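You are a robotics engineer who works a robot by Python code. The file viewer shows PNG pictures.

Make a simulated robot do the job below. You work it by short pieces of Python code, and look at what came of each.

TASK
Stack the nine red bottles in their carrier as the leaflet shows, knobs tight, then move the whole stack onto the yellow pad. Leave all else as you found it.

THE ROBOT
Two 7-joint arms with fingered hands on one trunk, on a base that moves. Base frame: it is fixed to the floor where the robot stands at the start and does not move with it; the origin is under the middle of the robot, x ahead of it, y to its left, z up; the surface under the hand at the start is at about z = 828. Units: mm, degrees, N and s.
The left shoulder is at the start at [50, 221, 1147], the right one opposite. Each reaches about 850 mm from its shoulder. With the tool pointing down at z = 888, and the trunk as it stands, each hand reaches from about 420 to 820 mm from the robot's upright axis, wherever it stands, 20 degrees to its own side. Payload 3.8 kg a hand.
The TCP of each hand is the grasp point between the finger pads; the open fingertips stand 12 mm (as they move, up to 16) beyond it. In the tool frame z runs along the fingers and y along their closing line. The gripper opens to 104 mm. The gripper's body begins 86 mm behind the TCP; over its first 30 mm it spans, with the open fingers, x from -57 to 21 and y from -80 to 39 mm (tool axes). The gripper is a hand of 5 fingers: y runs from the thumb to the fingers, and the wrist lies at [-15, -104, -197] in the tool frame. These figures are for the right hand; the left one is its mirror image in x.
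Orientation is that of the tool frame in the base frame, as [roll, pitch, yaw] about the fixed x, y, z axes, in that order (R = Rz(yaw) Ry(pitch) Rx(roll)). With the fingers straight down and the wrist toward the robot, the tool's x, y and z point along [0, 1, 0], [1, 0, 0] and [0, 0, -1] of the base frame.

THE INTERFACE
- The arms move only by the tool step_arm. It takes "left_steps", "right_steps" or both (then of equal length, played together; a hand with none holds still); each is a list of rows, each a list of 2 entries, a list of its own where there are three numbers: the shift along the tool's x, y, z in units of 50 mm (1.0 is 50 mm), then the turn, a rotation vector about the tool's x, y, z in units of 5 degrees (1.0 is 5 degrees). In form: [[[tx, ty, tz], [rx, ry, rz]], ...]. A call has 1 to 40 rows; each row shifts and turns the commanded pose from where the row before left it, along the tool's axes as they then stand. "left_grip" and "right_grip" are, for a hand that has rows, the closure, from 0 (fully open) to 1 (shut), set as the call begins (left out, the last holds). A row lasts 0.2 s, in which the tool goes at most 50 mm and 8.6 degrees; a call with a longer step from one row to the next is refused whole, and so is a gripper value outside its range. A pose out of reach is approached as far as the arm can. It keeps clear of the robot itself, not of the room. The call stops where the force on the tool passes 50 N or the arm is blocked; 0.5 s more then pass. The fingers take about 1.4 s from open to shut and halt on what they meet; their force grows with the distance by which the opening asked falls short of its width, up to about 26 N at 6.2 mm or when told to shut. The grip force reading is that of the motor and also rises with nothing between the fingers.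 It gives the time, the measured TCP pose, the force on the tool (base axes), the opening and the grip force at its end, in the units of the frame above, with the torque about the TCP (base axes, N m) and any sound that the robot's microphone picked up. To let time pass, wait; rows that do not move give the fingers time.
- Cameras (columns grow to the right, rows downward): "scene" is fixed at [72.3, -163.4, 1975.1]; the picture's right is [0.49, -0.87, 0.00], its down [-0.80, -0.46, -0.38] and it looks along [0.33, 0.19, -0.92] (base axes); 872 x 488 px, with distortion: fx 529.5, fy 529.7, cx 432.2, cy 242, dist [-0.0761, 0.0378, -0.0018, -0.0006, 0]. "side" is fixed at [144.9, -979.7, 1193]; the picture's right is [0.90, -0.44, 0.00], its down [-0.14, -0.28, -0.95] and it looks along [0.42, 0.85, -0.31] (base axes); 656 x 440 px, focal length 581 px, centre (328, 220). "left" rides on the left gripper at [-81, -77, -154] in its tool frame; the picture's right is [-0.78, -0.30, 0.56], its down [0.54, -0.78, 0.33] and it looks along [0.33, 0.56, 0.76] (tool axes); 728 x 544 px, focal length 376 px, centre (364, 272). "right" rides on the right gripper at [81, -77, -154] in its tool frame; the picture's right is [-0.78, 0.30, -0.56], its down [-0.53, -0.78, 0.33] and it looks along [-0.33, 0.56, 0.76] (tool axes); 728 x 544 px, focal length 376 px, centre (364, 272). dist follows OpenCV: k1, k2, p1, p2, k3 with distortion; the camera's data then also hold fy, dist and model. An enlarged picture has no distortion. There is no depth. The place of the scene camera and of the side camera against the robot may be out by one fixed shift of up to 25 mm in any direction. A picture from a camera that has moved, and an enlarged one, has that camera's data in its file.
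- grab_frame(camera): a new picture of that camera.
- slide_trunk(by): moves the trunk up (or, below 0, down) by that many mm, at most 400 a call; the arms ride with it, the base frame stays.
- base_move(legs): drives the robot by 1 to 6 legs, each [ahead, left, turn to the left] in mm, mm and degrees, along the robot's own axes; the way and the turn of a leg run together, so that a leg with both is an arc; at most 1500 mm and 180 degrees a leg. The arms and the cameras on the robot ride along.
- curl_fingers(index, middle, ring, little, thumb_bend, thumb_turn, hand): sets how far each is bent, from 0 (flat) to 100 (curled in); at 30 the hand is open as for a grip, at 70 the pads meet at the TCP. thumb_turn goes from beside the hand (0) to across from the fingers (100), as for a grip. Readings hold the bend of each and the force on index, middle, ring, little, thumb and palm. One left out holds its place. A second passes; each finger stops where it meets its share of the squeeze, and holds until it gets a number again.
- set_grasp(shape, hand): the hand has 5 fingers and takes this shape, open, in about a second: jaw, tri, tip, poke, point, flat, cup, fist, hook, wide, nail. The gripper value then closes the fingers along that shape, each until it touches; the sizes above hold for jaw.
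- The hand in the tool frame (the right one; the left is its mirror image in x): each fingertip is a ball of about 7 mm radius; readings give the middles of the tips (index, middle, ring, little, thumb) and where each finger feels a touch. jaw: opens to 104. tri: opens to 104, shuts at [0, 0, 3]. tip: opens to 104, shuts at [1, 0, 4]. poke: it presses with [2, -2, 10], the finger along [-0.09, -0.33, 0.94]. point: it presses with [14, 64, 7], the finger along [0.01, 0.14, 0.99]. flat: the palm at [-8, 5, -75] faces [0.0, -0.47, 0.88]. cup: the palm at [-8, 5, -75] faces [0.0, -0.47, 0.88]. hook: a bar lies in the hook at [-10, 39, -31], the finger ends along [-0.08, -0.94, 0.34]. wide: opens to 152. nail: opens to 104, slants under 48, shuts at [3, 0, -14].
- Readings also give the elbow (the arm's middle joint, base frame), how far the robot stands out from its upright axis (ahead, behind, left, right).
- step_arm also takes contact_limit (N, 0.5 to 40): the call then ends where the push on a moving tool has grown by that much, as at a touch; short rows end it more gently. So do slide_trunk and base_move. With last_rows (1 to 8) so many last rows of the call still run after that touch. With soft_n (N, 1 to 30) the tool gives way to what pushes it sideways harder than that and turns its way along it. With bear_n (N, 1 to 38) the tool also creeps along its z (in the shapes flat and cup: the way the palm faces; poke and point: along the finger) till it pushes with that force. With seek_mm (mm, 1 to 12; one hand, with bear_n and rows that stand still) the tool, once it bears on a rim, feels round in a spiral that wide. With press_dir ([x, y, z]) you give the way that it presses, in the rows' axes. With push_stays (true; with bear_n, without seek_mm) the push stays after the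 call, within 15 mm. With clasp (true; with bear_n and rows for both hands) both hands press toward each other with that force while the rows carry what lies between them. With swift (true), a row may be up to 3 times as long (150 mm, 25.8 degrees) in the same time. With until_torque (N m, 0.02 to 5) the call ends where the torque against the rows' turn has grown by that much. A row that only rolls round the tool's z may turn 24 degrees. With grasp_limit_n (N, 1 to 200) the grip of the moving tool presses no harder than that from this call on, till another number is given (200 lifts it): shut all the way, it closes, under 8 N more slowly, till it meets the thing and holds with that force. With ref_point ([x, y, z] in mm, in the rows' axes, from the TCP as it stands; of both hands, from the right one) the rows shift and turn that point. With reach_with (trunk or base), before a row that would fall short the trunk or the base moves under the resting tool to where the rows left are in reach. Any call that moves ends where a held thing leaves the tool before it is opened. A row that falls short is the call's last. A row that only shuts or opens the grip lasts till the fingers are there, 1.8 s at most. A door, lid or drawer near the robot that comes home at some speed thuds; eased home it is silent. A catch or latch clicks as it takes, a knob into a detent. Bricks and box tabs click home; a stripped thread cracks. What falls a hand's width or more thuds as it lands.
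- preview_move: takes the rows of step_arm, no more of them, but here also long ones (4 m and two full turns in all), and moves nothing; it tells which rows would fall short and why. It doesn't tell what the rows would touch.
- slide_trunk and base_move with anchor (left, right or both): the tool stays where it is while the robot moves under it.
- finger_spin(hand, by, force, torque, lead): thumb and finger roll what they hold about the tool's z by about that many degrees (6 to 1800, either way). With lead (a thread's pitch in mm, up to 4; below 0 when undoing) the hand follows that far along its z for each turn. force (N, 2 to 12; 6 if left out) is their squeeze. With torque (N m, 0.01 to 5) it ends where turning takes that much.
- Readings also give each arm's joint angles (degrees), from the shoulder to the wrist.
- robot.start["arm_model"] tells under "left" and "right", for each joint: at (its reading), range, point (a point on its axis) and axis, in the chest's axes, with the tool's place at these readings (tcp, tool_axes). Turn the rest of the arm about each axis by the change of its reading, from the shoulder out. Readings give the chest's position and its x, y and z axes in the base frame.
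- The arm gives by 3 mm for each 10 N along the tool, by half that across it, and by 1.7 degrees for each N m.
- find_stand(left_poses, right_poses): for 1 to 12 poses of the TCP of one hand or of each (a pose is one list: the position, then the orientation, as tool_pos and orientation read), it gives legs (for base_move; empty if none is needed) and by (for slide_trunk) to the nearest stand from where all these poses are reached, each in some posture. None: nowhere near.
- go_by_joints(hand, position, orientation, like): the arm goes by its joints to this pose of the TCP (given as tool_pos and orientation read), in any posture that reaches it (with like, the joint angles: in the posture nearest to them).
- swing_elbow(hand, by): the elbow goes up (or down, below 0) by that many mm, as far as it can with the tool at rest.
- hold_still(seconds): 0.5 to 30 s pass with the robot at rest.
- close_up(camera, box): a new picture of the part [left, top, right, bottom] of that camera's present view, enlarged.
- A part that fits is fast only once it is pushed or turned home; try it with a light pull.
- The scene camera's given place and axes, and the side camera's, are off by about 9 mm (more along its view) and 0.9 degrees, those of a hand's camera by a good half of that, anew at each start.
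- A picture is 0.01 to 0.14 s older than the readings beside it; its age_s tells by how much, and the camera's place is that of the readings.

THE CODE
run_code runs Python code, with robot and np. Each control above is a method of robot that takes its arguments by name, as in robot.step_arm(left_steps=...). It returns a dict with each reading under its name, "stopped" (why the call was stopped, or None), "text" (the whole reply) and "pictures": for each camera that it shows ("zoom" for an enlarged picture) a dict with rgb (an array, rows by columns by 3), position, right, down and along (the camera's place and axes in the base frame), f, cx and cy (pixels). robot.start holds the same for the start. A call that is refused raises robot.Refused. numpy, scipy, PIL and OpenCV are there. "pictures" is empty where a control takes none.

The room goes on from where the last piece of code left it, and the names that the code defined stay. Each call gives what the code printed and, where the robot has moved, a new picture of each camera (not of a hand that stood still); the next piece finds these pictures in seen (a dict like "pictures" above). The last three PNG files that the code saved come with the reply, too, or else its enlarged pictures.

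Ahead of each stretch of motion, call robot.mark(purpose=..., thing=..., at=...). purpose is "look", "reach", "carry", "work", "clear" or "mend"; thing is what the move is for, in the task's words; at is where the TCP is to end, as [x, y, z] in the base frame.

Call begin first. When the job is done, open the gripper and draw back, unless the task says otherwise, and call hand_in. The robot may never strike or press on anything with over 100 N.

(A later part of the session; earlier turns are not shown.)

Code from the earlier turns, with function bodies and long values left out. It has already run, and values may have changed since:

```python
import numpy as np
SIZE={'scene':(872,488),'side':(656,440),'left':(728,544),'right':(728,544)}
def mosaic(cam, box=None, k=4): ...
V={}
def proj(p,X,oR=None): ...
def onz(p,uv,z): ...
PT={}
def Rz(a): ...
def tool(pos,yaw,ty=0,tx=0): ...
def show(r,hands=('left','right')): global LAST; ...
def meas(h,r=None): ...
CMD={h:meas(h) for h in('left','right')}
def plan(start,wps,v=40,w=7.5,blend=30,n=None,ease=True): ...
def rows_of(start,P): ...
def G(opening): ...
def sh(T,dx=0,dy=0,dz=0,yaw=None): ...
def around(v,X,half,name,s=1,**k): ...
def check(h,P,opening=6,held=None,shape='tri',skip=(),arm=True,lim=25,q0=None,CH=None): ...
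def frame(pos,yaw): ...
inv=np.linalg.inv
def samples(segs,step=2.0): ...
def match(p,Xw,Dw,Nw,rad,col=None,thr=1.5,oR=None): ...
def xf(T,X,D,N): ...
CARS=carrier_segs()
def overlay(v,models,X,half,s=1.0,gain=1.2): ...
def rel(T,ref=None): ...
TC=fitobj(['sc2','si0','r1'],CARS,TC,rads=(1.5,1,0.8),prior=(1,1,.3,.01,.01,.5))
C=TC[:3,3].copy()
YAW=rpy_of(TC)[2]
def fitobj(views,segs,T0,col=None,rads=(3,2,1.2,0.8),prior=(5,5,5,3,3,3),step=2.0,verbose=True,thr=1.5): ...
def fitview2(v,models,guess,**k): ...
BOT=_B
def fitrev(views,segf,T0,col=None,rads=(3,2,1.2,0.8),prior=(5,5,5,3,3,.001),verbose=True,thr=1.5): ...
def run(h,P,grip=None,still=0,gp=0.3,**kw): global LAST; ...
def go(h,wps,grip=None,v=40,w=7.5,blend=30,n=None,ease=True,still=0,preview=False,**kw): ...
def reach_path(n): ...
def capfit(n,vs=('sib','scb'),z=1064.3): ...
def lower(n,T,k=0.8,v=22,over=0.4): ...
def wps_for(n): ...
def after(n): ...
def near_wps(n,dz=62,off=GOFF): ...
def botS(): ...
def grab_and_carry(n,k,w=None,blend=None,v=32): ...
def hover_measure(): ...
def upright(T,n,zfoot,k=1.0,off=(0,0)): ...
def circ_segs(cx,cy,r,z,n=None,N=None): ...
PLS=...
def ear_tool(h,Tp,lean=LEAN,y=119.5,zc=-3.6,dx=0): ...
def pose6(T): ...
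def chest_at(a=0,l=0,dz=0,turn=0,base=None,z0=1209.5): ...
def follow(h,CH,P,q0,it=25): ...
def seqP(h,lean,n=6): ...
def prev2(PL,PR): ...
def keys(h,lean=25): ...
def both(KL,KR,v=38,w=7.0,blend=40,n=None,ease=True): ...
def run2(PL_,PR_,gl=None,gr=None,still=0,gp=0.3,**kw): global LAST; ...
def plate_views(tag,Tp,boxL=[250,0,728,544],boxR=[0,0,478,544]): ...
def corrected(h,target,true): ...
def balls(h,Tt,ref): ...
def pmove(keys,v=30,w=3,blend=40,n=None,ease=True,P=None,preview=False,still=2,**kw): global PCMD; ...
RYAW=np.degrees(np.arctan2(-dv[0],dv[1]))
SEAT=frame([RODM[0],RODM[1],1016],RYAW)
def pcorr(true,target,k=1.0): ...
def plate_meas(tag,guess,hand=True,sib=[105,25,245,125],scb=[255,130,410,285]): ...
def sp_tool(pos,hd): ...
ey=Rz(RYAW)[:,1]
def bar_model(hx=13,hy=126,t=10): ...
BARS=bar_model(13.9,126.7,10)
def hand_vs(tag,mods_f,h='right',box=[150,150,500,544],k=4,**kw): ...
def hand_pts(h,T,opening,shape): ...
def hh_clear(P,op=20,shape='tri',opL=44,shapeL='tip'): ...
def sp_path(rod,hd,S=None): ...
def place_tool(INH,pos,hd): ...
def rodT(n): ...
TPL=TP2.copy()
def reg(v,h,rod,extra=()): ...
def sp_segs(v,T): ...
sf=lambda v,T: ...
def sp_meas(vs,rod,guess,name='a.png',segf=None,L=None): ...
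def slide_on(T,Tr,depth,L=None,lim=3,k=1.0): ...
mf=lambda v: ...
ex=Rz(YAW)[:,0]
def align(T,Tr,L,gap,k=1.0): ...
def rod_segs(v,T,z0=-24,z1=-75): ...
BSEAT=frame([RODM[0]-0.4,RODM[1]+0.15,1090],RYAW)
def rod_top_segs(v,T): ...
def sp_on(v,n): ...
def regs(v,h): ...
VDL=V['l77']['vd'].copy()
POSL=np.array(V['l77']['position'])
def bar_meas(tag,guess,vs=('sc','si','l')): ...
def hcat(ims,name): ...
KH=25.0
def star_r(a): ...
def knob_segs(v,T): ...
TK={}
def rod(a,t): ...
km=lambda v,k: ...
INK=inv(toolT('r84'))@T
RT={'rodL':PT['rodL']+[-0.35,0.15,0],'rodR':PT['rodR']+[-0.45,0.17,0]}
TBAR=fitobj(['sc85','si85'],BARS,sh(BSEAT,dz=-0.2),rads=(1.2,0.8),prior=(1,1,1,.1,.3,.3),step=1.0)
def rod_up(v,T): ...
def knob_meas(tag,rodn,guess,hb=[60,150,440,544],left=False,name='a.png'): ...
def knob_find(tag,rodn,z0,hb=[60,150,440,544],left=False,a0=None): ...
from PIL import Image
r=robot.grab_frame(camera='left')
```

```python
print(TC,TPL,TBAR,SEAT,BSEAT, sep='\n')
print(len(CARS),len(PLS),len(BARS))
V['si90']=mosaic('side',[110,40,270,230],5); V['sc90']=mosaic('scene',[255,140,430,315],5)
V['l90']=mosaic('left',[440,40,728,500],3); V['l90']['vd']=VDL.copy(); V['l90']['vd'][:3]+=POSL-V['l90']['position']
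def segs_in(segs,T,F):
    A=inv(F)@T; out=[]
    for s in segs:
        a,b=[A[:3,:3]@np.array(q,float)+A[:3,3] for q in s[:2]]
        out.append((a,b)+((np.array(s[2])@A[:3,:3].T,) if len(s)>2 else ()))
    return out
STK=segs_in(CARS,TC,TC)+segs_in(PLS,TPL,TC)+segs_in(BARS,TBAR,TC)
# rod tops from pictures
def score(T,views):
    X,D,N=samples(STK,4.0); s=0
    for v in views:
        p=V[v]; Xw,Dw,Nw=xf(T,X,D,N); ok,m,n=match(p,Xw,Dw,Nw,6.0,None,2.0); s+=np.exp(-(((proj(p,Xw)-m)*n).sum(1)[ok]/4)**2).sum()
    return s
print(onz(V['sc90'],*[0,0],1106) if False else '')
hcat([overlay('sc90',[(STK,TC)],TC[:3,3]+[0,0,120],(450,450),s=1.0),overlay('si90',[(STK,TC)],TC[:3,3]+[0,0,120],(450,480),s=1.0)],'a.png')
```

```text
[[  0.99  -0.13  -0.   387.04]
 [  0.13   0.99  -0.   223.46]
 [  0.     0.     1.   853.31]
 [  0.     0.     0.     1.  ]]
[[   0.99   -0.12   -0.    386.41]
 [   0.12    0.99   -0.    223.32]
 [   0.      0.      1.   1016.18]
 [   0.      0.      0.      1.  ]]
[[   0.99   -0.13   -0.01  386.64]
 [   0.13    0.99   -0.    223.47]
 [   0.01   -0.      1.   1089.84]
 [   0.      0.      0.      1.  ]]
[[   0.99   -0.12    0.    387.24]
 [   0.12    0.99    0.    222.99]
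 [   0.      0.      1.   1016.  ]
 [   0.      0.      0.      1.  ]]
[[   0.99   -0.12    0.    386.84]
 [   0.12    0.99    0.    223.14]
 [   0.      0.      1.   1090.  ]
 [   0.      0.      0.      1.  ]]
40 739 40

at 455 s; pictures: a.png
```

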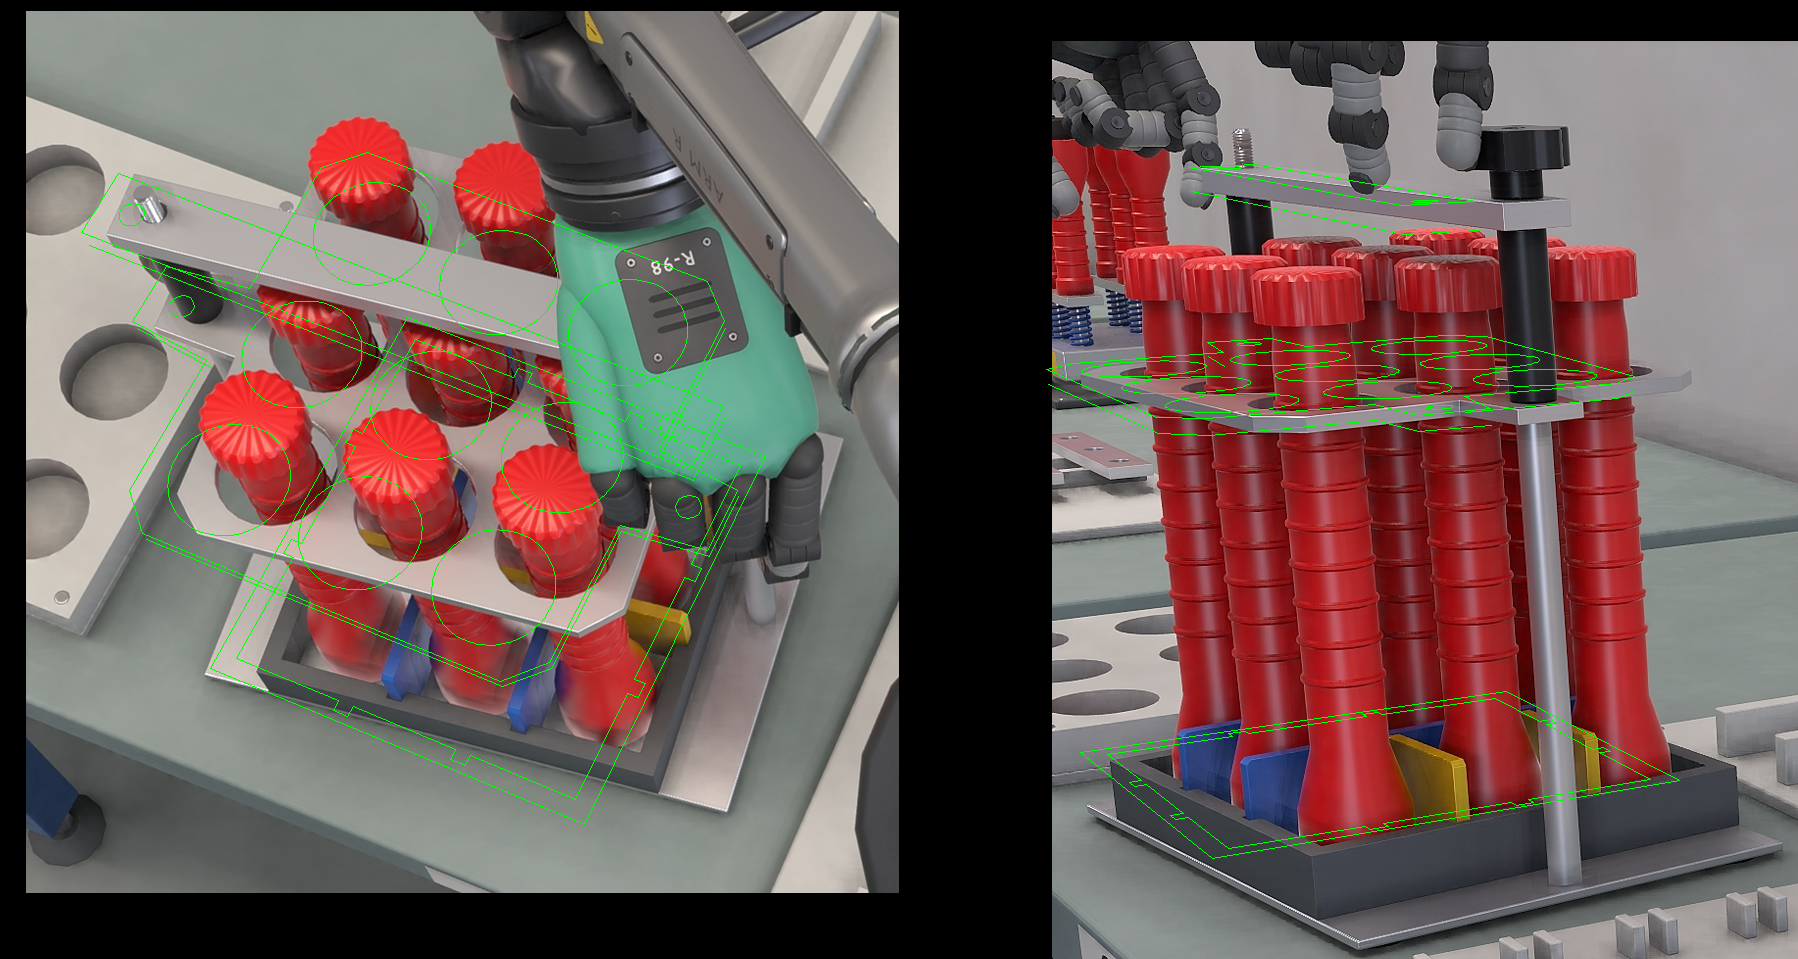

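```python
def stk_T(dx,dy,da,T0=TC):
    T=T0.copy(); T[:3,:3]=Rz(da)@T0[:3,:3]; T[:3,3]+=[dx,dy,0]; return T
# rough guess from two picked rim corners in the scene view
p=V['sc90']; c=proj(p,TC[:3,3]+[0,0,120]); o=np.array(c)-[450,450]
pts=[onz(p,o+np.array(q),853.3) for q in [(258,672),(657,770)]]
print(pts, np.degrees(np.arctan2(*(pts[0]-pts[1])[[1,0]]))-90)
cor=[(TC@[*s[0],1])[:3] for s in CARS]; print(np.array([s[0] for s in CARS])[:12])
```

```text
[array([289.9 , 284.44, 853.3 ]), array([340.68, 105.98, 853.3 ])] 15.88119305522217
[[ 86.95  84.     0.  ]
 [ 86.95  32.67   0.  ]
 [ 92.    32.67   0.  ]
 [ 92.    25.43   0.  ]
 [ 86.95  25.43   0.  ]
 [ 86.95 -25.43   0.  ]
 [ 92.   -25.43   0.  ]
 [ 92.   -32.67   0.  ]
 [ 86.95 -32.67   0.  ]
 [ 86.95 -84.     0.  ]
 [ 33.62 -84.     0.  ]
 [ 33.62 -89.05   0.  ]]
at 455 s; pictures: none, as the robot has not moved
```

```python
cs=np.array([s[0] for s in CARS]); print(cs[:,:2].max(0),cs[:,:2].min(0))
a=15.9; mid=(pts[0]+pts[1])/2; c0=mid+Rz(a)@[-cs[:,0].min(),0,0]
G0=frame(c0,a); print(c0)
TC2=fitobj(['sc90','si90','l90'],STK,G0,rads=(4,3,2,1.2,0.8),prior=(5,5,2,1,1,3))
print(TC2[:3,3],rel(TC2,TC))
hcat([overlay('sc90',[(STK,TC2)],TC2[:3,3]+[0,0,120],(400,450),s=0.8),overlay('si90',[(STK,TC2)],TC2[:3,3]+[0,0,120],(400,480),s=0.8),overlay('l90',[(STK,TC2)],TC2[:3,3]+[0,60,150],(400,600),s=0.7)],'a.png')
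```

```text
[95.7 92.8] [-95.7 -92.8]
[407.33 221.43 853.3 ]
  fit ['sc90 n=1540 med=0.35', 'si90 n=1818 med=0.21', 'l90 n=813 med=0.31'] d [-1.11 -1.37 -0.08 -0.08 -0.05 -1.25]
[406.22 220.06 853.22] [18.6  -5.78 -0.11 -0.1   0.06  7.44]
at 455 s; pictures: a.png
```

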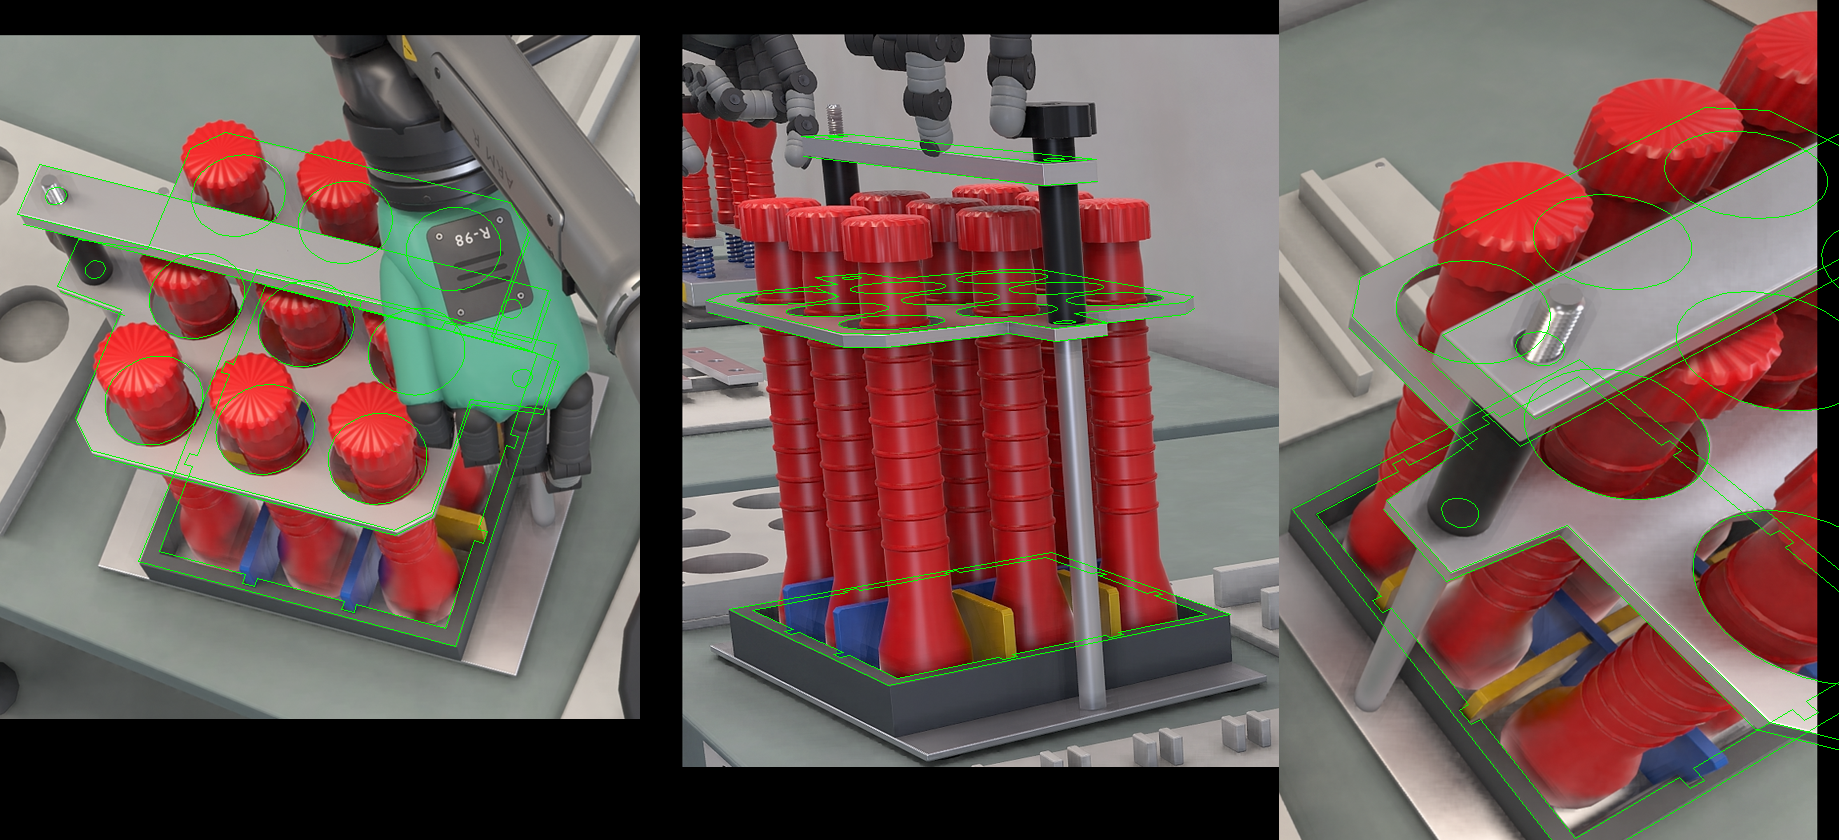

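```python
def move_stack(Tnew):
    """all of the stack's model follows the carrier to its new pose (level)"""
    global TC,TPL,TBAR,SEAT,BSEAT,YAW,RYAW,ex,ey,C
    a=np.degrees(np.arctan2(Tnew[1,0],Tnew[0,0])-np.arctan2(TC[1,0],TC[0,0]))
    D_=np.eye(4); D_[:3,:3]=Rz(a); D_[:2,3]=Tnew[:2,3]-(Rz(a)@TC[:3,3])[:2]
    TC,TPL,TBAR,SEAT,BSEAT=[D_@T for T in (TC,TPL,TBAR,SEAT,BSEAT)]
    YAW+=a; RYAW+=a; ex=Rz(YAW)[:,0]; ey=Rz(YAW)[:,1]; C=TC[:3,3].copy()
    for n in('rodL','rodR'):
        RT[n]=(D_@[*RT[n],1])[:3]; PT[n]=(D_@[*PT[n],1])[:3]
    for k,v in BOT.items(): BOT[k]=((D_@[*v[0],0,1])[:2],)+tuple(v[1:])
    print('stack now',TC[:3,3],'yaw %.2f'%YAW,RT)
print(C,PT['rodL'],PT['rodR'],ex,ey)
TC_OLD=TC.copy()
move_stack(TC2)
print(proj(V['si90'],RT['rodR']), V['si90']['cx'],V['si90']['cy'])
def sibox(X,w=109,h=73,cam='side'):
    p=robot.grab_frame(camera=cam)['pictures'][cam]; v=np.array(X)-p['position']; u=[v@p['right'],v@p['down']]/(v@np.array(p['along']))*p['f']+[p['cx'],p['cy']]
    Wc,Hc=SIZE[cam]; x0=float(np.clip(u[0]-w/2,0,Wc-w)); y0=float(np.clip(u[1]-h/2,0,Hc-h)); return [x0,y0,x0+w,y0+h]
def knob_find(tag,rodn,z0,hb=[60,150,440,544],left=False,a0=None,hand=True):
    vs=['si'+tag]; Tt=None
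    V['si'+tag]=mosaic('side',sibox(RT[rodn]-[0,0,10]),6)
    if hand:
        V['r'+tag]=mosaic('right',hb,4); vs=['r'+tag]+vs
        Tt=fitview2('r'+tag,[(PLS,TPL),(BARS*2,TBAR),(CARS,TC)],CMD['right'])
    if left:
        V['l'+tag]=mosaic('left',[480,0,728,300],4); V['l'+tag]['vd']=VDL.copy(); V['l'+tag]['vd'][:3]+=POSL-V['l'+tag]['position']; vs.append('l'+tag)
    best=None
    for a in (range(0,60,5) if a0 is None else [a0]):
      for dz in(-1.5,0,1.5):
        G_=frame(RT[rodn]+[0,0,z0+KH+dz],YAW+a); p=V[vs[0]]; X,D,N=xf(G_,*samples(knob_segs(vs[0],G_),1.5)); ok,m,n=match(p,X,D,N,6.0,None,3.0)
        sc=np.exp(-(((proj(p,X)-m)*n).sum(1)[ok]/4)**2).sum()
        if best is None or sc>best[0]: best=(sc,G_)
    T=fitrev(vs,knob_segs,best[1],None,rads=(2,1.2,0.8),prior=(1,1,5,1,1,8))
    F=frame(RT[rodn],YAW); b=(inv(F)@T@[0,0,-KH,1])[:3]
    print('bottom',b,'gap to bar %.2f'%((T@[0,0,-KH,1])[2]-TBAR[2,3]),'angles',rel(T,F)[3:],'tool',None if Tt is None else rel(Tt,F))
    hcat([overlay(v,[(knob_segs(v,T),T),(BARS,TBAR)],T[:3,3]-[0,0,12],(300,280) if v[0] in 'rl' else (120,112),s=1.0 if v[0] in 'rl' else 2.5,gain=1.5) for v in vs],'a.png')
    return T,Tt
T,Tt=knob_find('K1d','rodR',-16.0,hb=[0,340,460,544])
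around('siK1d',T[:3,3]-[0,0,22],(130,100),None,s=5,step=0,gain=1.8).save('b.png')
```

```text
[387.04 223.46 853.31] [ 373.12  335.07 1106.27] [ 401.36  110.9  1106.25] [0.99 0.13 0.  ] [-0.12  0.99  0.  ]
stack now [406.22 220.06 853.31] yaw 14.65 {'rodL': array([ 377.59,  329.03, 1106.27]), 'rodR': array([ 434.53,  110.41, 1106.25])}
[462.15 110.79] 1090.0 900.0
  view rK1d vd [-1.51  0.24 -0.53 -0.03  0.09 -0.1 ] n 495 med 0.25
  view rK1d vd [-1.53  0.29 -0.57 -0.04  0.09 -0.1 ] n 490 med 0.25
  fit ['rK1d n=78 med=0.16', 'siK1d n=96 med=0.20'] d [ 0.26  0.57 -0.51 -0.22 -0.05  0.47]
bottom [  0.39   0.38 -16.51] gap to bar -0.10 angles [-0.14  0.18 50.47] tool [ -54.66  -28.04    5.13 -178.37    0.52  -56.41]
at 455 s; pictures: a.png, b.png
```

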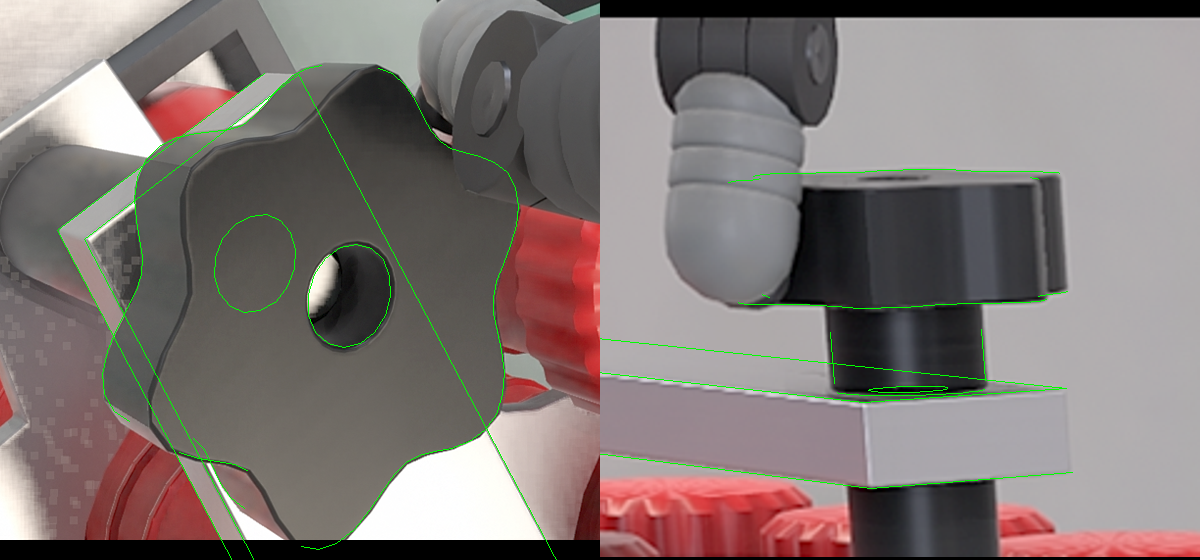

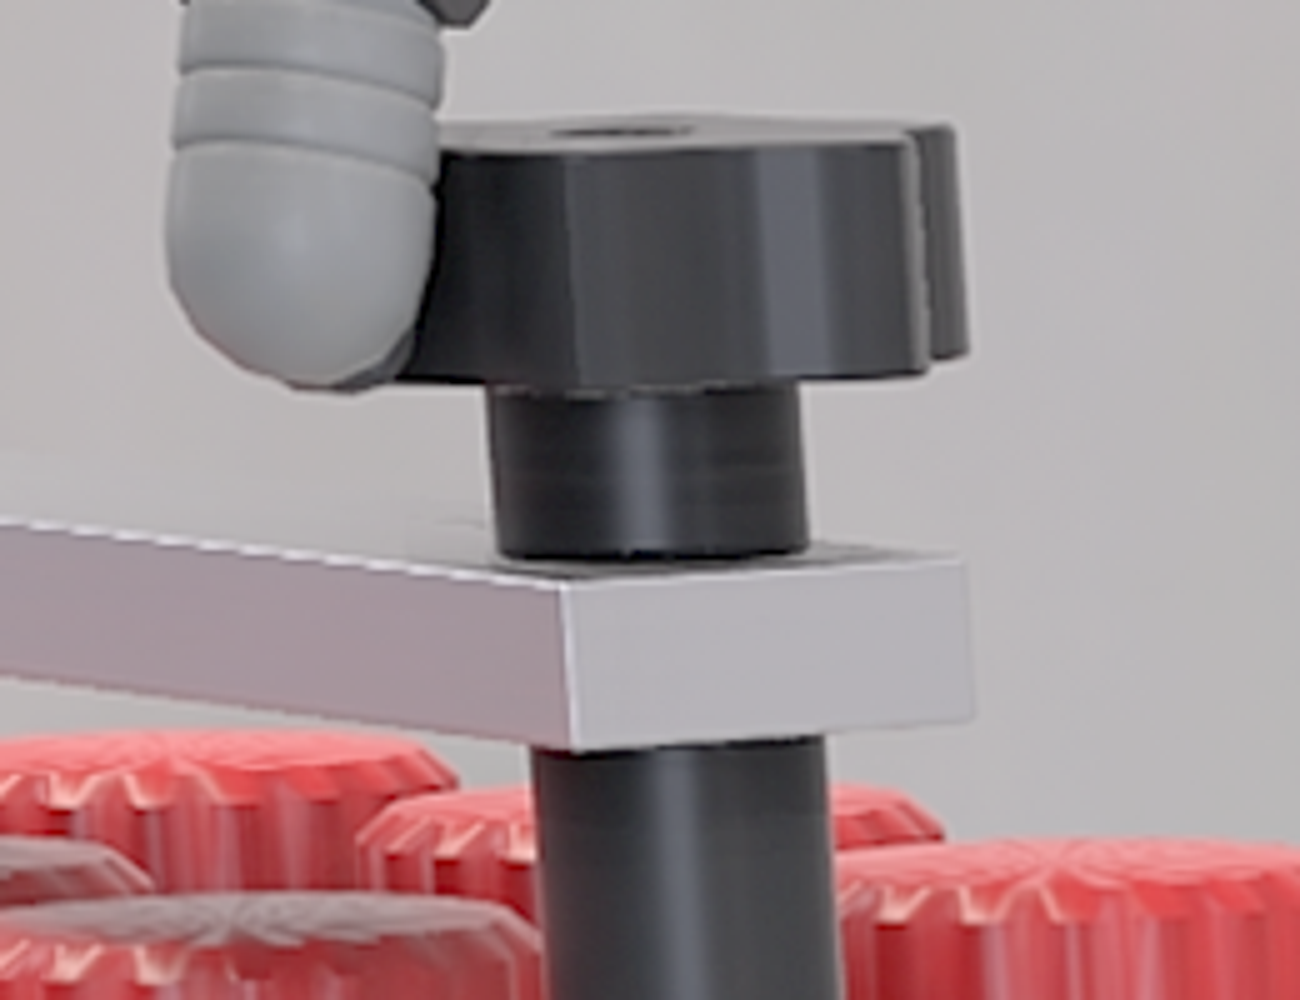

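```python
TK1=T.copy()
print(LAST['right_fingertips'],LAST['right_touch'],LAST['right_bend'])
V['scK']=mosaic('scene',[460,230,575,311],6); V['siK']=mosaic('side',[260,195,369,268],6)
Tk=fitrev(['scK','siK'],knob_segs,TK['k2'],None,rads=(3,2,1.2,0.8),prior=(5,5,5,1,1,8))
print(Tk[:3,3],rel(Tk,TK['k2']),np.degrees(np.arctan2(Tk[1,0],Tk[0,0])))
hcat([overlay(v,[(knob_segs(v,Tk),Tk)],Tk[:3,3]-[0,0,10],(200,150),s=2,gain=1.5) for v in ('scK','siK')],'a.png')
print(INK)
```

```text
[[0.3, 31.3, 4.6], [-8.5, -3.4, -48.1], [-25.4, -7.3, -57.1], [-35.9, -8.0, -62.3], [-1.7, -36.3, 2.9]] [None, None, None, None, [0.1, -43.5, -1.4]] [51.0, 93.0, 95.0, 96.0, 49.0, 100.0]
  fit ['scK n=75 med=0.06', 'siK n=96 med=0.10'] d [-0.02  0.14 -0.01 -0.25  0.08  0.1 ]
[ 539.81 -128.42  853.58] [-0.03  0.14 -0.01 -0.26  0.07  0.1 ] -3.641365277160481
[[ 0.47  0.88  0.01  0.83]
 [ 0.88 -0.47  0.02 -0.62]
 [ 0.03 -0.   -1.   -3.19]
 [ 0.    0.    0.    1.  ]]
at 455 s; pictures: a.png
```

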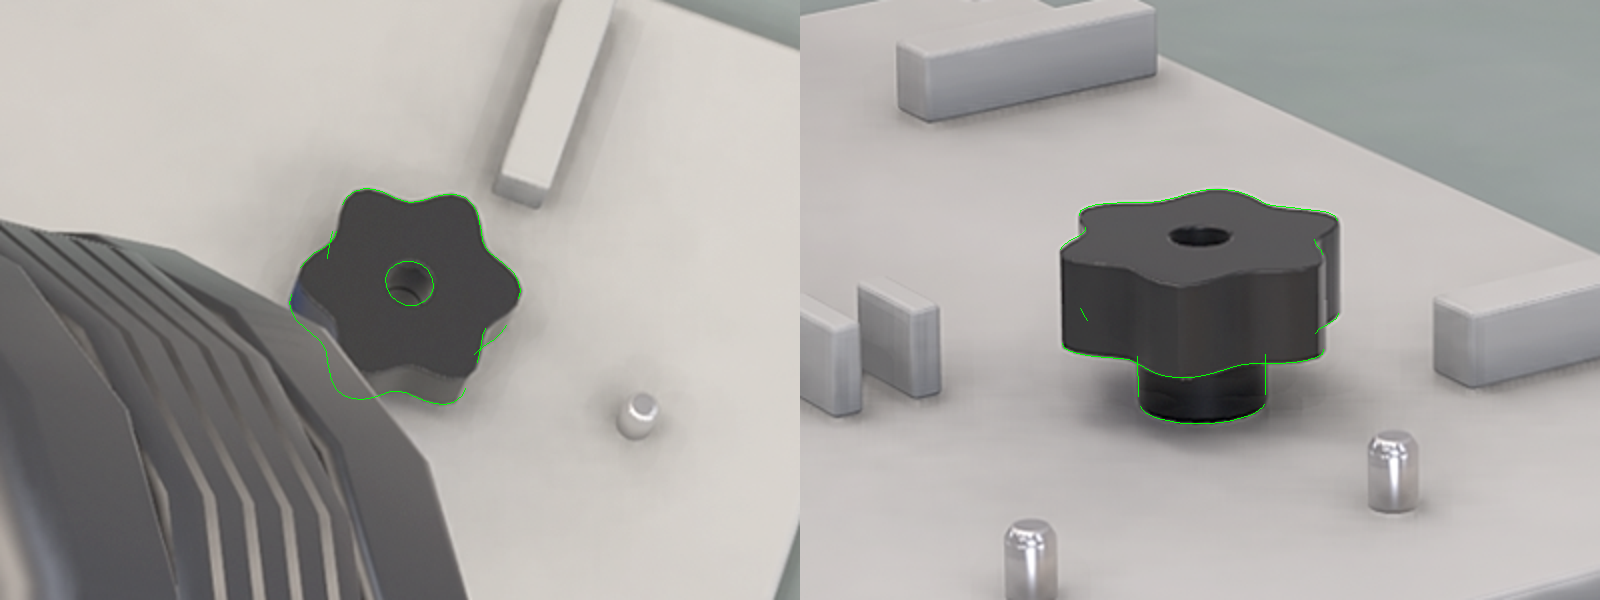

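```python
TK['k2']=Tk
p=V['scK']; c=np.array(proj(p,Tk[:3,3]-[0,0,10]))
p2=V['siK']; c2=np.array(proj(p2,Tk[:3,3]-[0,0,10]))
f1=lambda u,v:c+(np.array([u,v])-[400,300])/2
f2=lambda u,v:c2+(np.array([u-800,v])-[400,300])/2
for z in(828,):
    print('block base',onz(p,f1(493,191),z),onz(p,f1(538,207),z),' side',onz(p2,f2(1435,375),z),onz(p2,f2(1472,388),z))
    print('pin base',onz(p,f1(636,421),z),onz(p2,f2(1393,505),z))
for z in (838,840): print('block top',onz(p,f1(502,172),z),onz(p,f1(548,188),z),onz(p2,f2(1435,297),z),onz(p2,f2(1472,307),z))
for HK in(26.4,-33.6): print(HK,Tk[:3,3]+Rz(HK)@[31,0,-7.4])
```

```text
block base [ 575.02 -133.18  828.  ] [ 576.39 -142.09  828.  ]  side [ 574.67 -132.88  828.  ] [ 576.94 -140.09  828.  ]
pin base [ 546.7  -177.22  828.  ] [ 546.26 -176.35  828.  ]
block top [ 575.06 -133.31  838.  ] [ 576.52 -142.32  838.  ] [ 577.05 -128.2   838.  ] [ 579.83 -134.43  838.  ]
block top [ 574.2  -133.39  840.  ] [ 575.65 -142.38  840.  ] [ 574.49 -133.26  840.  ] [ 577.25 -139.46  840.  ]
26.4 [ 567.57 -114.64  846.18]
-33.6 [ 565.63 -145.58  846.18]
at 455 s; pictures: none, as the robot has not moved
```

```python
BOT['k1']=(RT['rodR'][:2].copy(),1101,1115,20.6)
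HK=26.4
GK=tool(Tk[:3,3]+Rz(HK)@[1.2,-0.3,-3.4],HK,0,-1)
S0=CMD['right'].copy(); h0=-41.6-90
print(S0[:3,3])
w1=tool(S0[:3,3]+[-5,-4,32],h0+3,0,0)
w2=tool([440,-10,1150],h0+70,0,0)
w3=tool([520,-105,1010],h0+140,0,0)
HOV=sh(GK,0,0,40) if False else GK.copy(); HOV[:3,3]+=[0,0,35]
w4=GK.copy(); w4[:3,3]+=[0,0,75]
P=plan(S0,[w1,w2,w3,w4,HOV],v=40,w=8.0,blend=25)
print(len(P)); check('right',P,47,shape='tip')
print(robot.preview_move(right_steps=rows_of(S0,P))['text'])
```

```text
[ 390.    68.8 1112.6]
23
  check right rows 23 joint margin -3 q_end [  89.   68. -104.   97. -107.   35. -161.] [((9.1, 0.0), ('thumb', 'k1'))]
every row is in reach
right fingertips at the last pose, as now bent (base frame): [[569.0, -112.0, 879.0], [541.0, -135.0, 931.0], [545.0, -152.0, 938.0], [549.0, -162.0, 944.0], [510.0, -143.0, 879.0]]
at 455 s; pictures: scene, side
```

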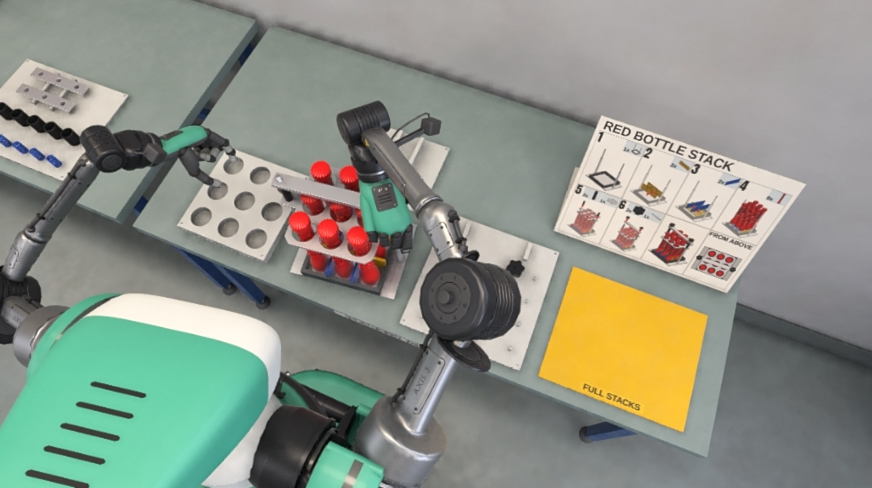

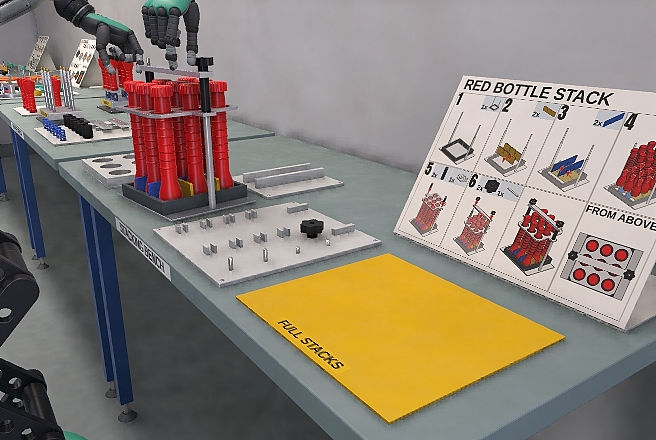

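```python
print([ (j['range']) for j in robot.start['arm_model']['right']['joints']] if 'joints' in robot.start['arm_model']['right'] else robot.start['arm_model']['right'])
HK=-33.6
GK=tool(Tk[:3,3]+Rz(HK)@[1.2,-0.3,-3.4],HK,0,-1)
w1=tool(S0[:3,3]+[-5,-4,32],h0+3,0,0)
w2=tool([440,-20,1140],h0+45,0,0)
w3=tool([522,-108,1010],h0+85,0,0)
HOV=GK.copy(); HOV[:3,3]+=[0,0,35]
w4=GK.copy(); w4[:3,3]+=[0,0,75]
P=plan(S0,[w1,w2,w3,w4,HOV],v=40,w=8.0,blend=25)
print(len(P)); q=check('right',P,47,shape='tip',lim=40)
print(robot.preview_move(right_steps=rows_of(S0,P))['text'])
# onward to the left rod
TL=place_tool(INK,RT['rodL']+[0,0,9+KH],YAW+45)
a1=GK.copy(); a1[:3,3]+=[0,0,60]
P2=plan(GK,[a1,tool([500,-50,1090],-10),tool([470,40,1175],15),tool([400,270,1175],YAW+38),TL],v=40,w=8,blend=30)
print(len(P2)); check('right',P2,30,shape='tip',q0=q,lim=40,held=[[0,0,3,21],[0,0,14,10]]); print(hh_clear(P2,30,'tip'))
print(robot.preview_move(right_steps=rows_of(S0,[P[3],P[6],P[9],P[12],P[-1],GK]+P2))['text'])
```

```text
{'at': [101.17, 20.34, -61.18, 105.02, -118.49, 110.96, -108.89], 'range': [[-66.0, 170.0], [-23.0, 147.0], [-147.0, 147.0], [2.0, 144.0], [-164.0, 164.0], [-115.0, 115.0], [-172.0, 172.0]], 'point': [[39.7, -152.2, 0.2], [39.7, -221.2, 0.2], [120.3, -251.7, 16.1], [314.4, -298.5, 69.0], [338.0, -209.4, 127.3], [329.1, -12.3, 231.4], [368.1, -12.3, 192.6]], 'axis': [[0.0, -1.0, -0.0001], [0.194, 0.0001, -0.981], [0.9198, -0.3477, 0.1818], [-0.3343, -0.4521, 0.8269], [-0.0401, 0.8834, 0.4668], [-0.6681, 0.3237, -0.67], [0.7082, 0.0003, -0.706]], 'slides': [False, False, False, False, False, False, False], 'tcp': [460.3, 2.7, 50.8], 'tool_axes': [[-0.0002, 1.0, 0.0002], [0.9901, 0.0001, 0.1407], [0.1407, 0.0002, -0.9901]]}
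16
  check right rows 16 joint margin -4 q_end [  97.   54. -114.  100. -133.   72.  -78.] [((9.0, 0.0), ('thumb', 'k1')), ((27.7, 0.0), ('thumb', 'rodRup')), ((32.2, 0.0), ('thumb', 'barR'))]
every row is in reach
right fingertips at the last pose, as now bent (base frame): [[566.0, -145.0, 879.0], [533.0, -132.0, 930.0], [520.0, -144.0, 938.0], [513.0, -152.0, 944.0], [511.0, -109.0, 879.0]]
20
  check right rows 20 joint margin 25 q_end [ 111.    9.  -87.   89.  -93.   62. -147.] [((6.6, 19.0), ('held', 'rodLup')), ((23.1, 19.0), ('held', 'barL')), ((24.5, 19.0), ('thumb', 'rodLup')), ((25.8, 19.0), ('fingers', 'rodLup')), ((33.1, 19.0), ('held', 'spL')), ((36.0, 11.7), ('held', 'k1')), ((36.4, 19.0), ('fingers', 'barL')), ((36.4, 19.0), ('thumb', 'barL'))]
78
every row is in reach
right fingertips at the last pose, as now bent (base frame): [[395.0, 358.0, 1131.0], [385.0, 323.0, 1182.0], [397.0, 311.0, 1190.0], [406.0, 305.0, 1196.0], [362.0, 301.0, 1130.0]]
at 455 s; pictures: scene, side
```

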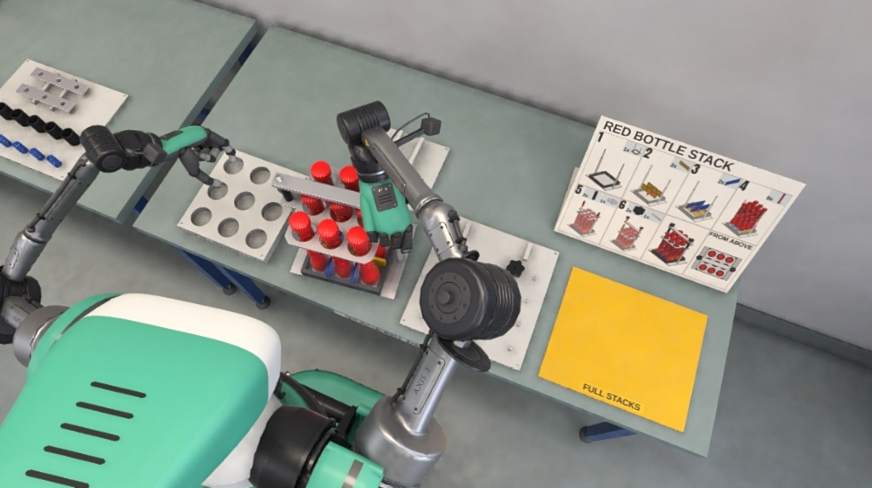

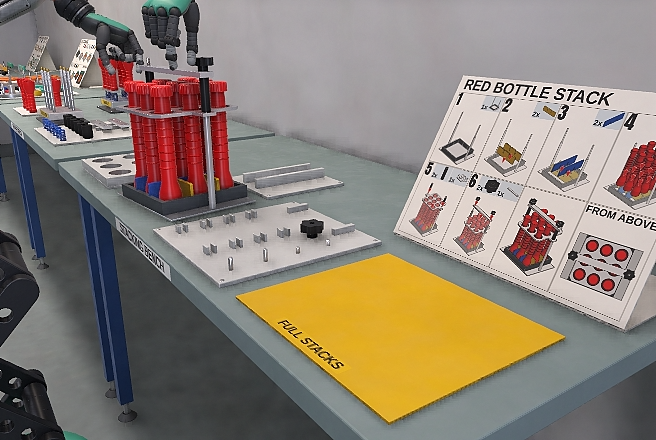

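```python
robot.mark(purpose='reach',thing='second knob',at=GK[:3,3].round(1).tolist())
r=run('right',P,grip=G(45),still=0,gp=0.3)
print(r['right_fingertips'],r['right_orientation'])
V['r91']=mosaic('right',[100,200,520,544],4); V['si91']=mosaic('side',[260,175,369,248],6); 
Tk2=fitrev(['si91'],knob_segs,TK['k2'],None,rads=(2,1.2,0.8),prior=(1,1,1,1,1,3))
Tt=fitview2('r91',[(knob_segs('r91',TK['k2']),TK['k2'])],CMD['right'])
print('true-cmd',Tt[:3,3]-CMD['right'][:3,3],'meas-cmd',meas('right')[:3,3]-CMD['right'][:3,3],rel(Tt,GK))
hcat([overlay('r91',[(knob_segs('r91',TK['k2']),TK['k2'])],TK['k2'][:3,3],(350,300),s=1.0,gain=1.5),overlay('si91',[(knob_segs('si91',Tk2),Tk2)],Tk2[:3,3]+[0,0,15],(200,170),s=1.75,gain=1.5)],'a.png')
```

```text
t 458.6 right [541.2, -128.7, 880.8] meas-cmd [ 0.56  0.64 -4.38] F [0.4, 0.4, -0.4] M [0.01, -0.02, -0.01] gap 44.9 ff [0.0, 0.0, 0.0, 0.0, 0.0, 0.0] q [106, 50, -126, 100, -129, 67, -74] []
[[-0.5, 30.0, 3.4], [-8.3, -2.7, -47.1], [-24.8, -6.7, -54.4], [-35.9, -8.0, -62.3], [0.0, -30.7, 3.5]] [179.1, 0.3, 56.5]
  fit ['si91 n=96 med=0.10'] d [ 0.1   0.07 -0.07 -0.03  0.17  0.58]
  view r91 vd [-0.78 -1.38  0.44 -0.05  0.02 -0.01] n 88 med 0.08
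  view r91 vd [-0.78 -1.38  0.45 -0.05  0.02 -0.01] n 88 med 0.08
true-cmd [-1.68  1.37 -1.92] meas-cmd [ 0.39  0.44 -3.06] [  0.46  -1.57 -31.8    0.02  -0.32   0.01]
at 459 s; pictures: scene, right, side, a.png
```

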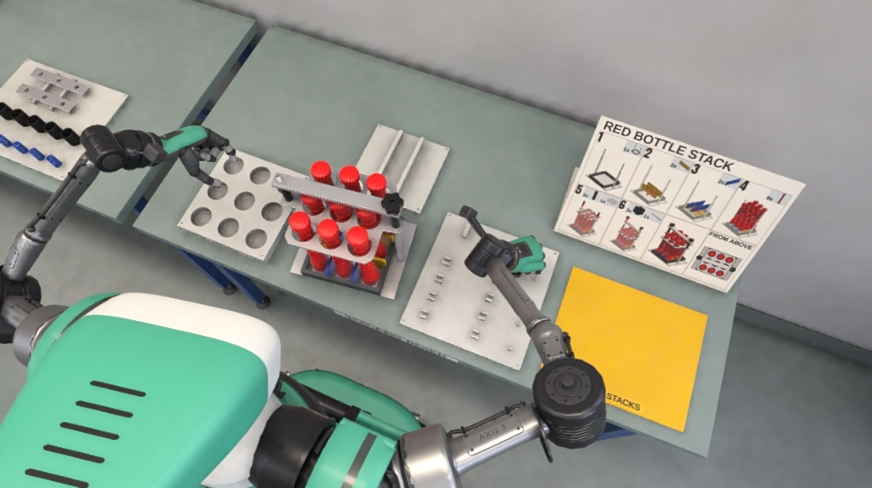

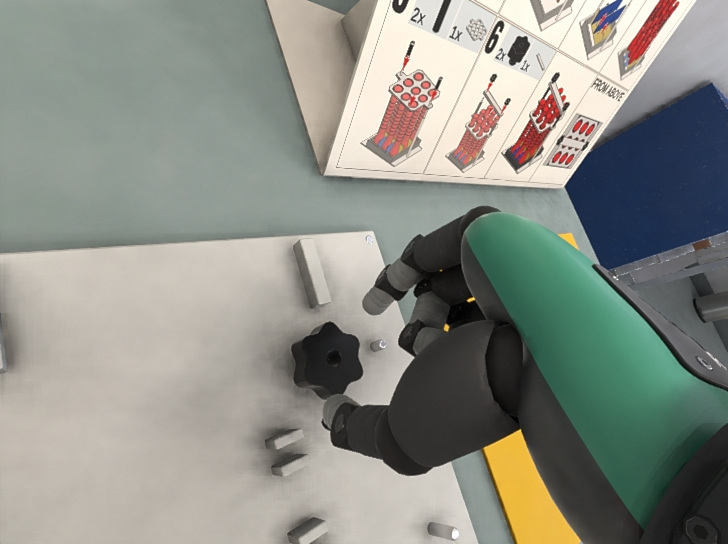

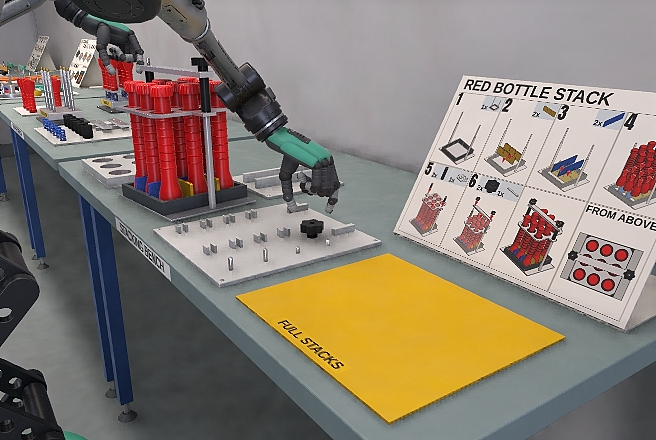

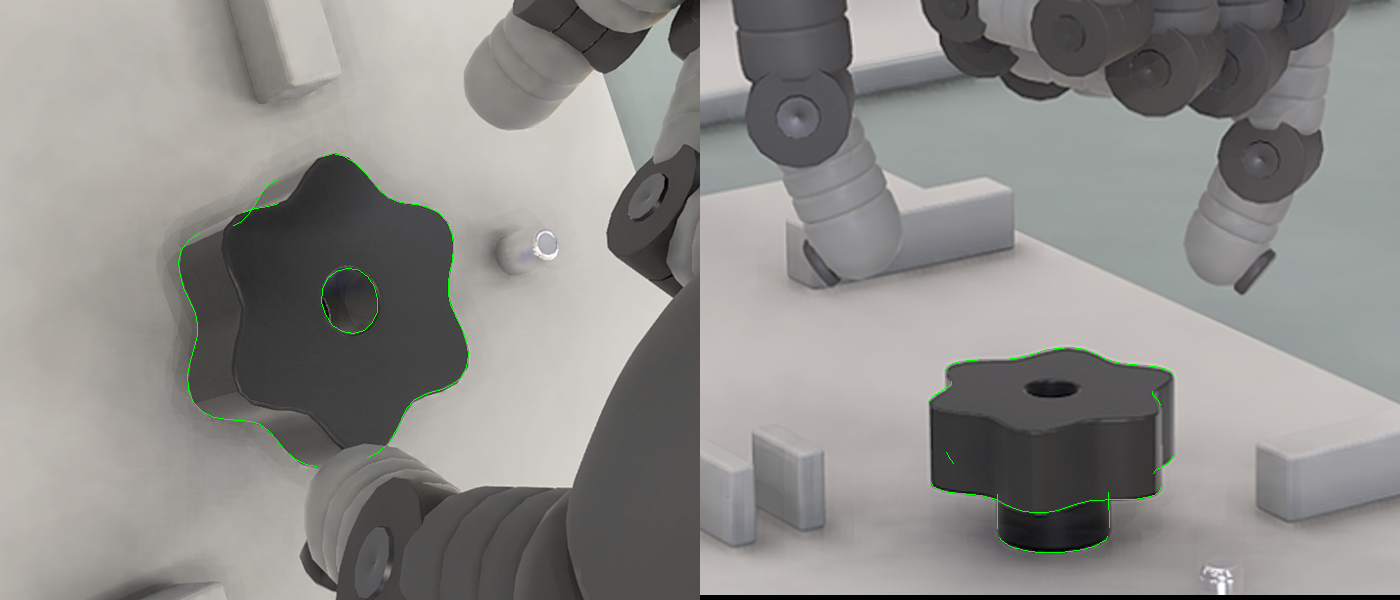

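```python
Tg=corrected('right',GK,Tt)
r=go('right',[Tg],v=14,w=3)
V['r92']=mosaic('right',[100,200,520,544],4)
Tt=fitview2('r92',[(knob_segs('r92',TK['k2']),TK['k2'])],CMD['right'])
print(rel(Tt,GK)); print(balls('right',Tt,frame(TK['k2'][:3,3],HK)))
```

```text
t 459.8 right [542.1, -129.5, 850.3] meas-cmd [-0.22  1.21 -1.8 ] F [-0.1, -0.1, -0.1] M [0.0, -0.02, 0.0] gap 44.9 ff [0.0, 0.0, 0.0, 0.0, 0.0, 0.0] q [102, 49, -127, 97, -132, 64, -71] []
  view r92 vd [-1.93  0.39  0.3   0.    0.04 -0.03] n 88 med 0.09
  view r92 vd [-1.93  0.39  0.29  0.    0.04 -0.03] n 88 med 0.09
[-0.29  0.1   0.37 -0.11  0.07  0.05]
[[ 31.36  -1.11  -6.59]
 [-29.32  -0.56  -7.86]]
at 460 s; pictures: scene, right, side, 2445_zoom.png, 2446_zoom.png, 2447_zoom.png
```

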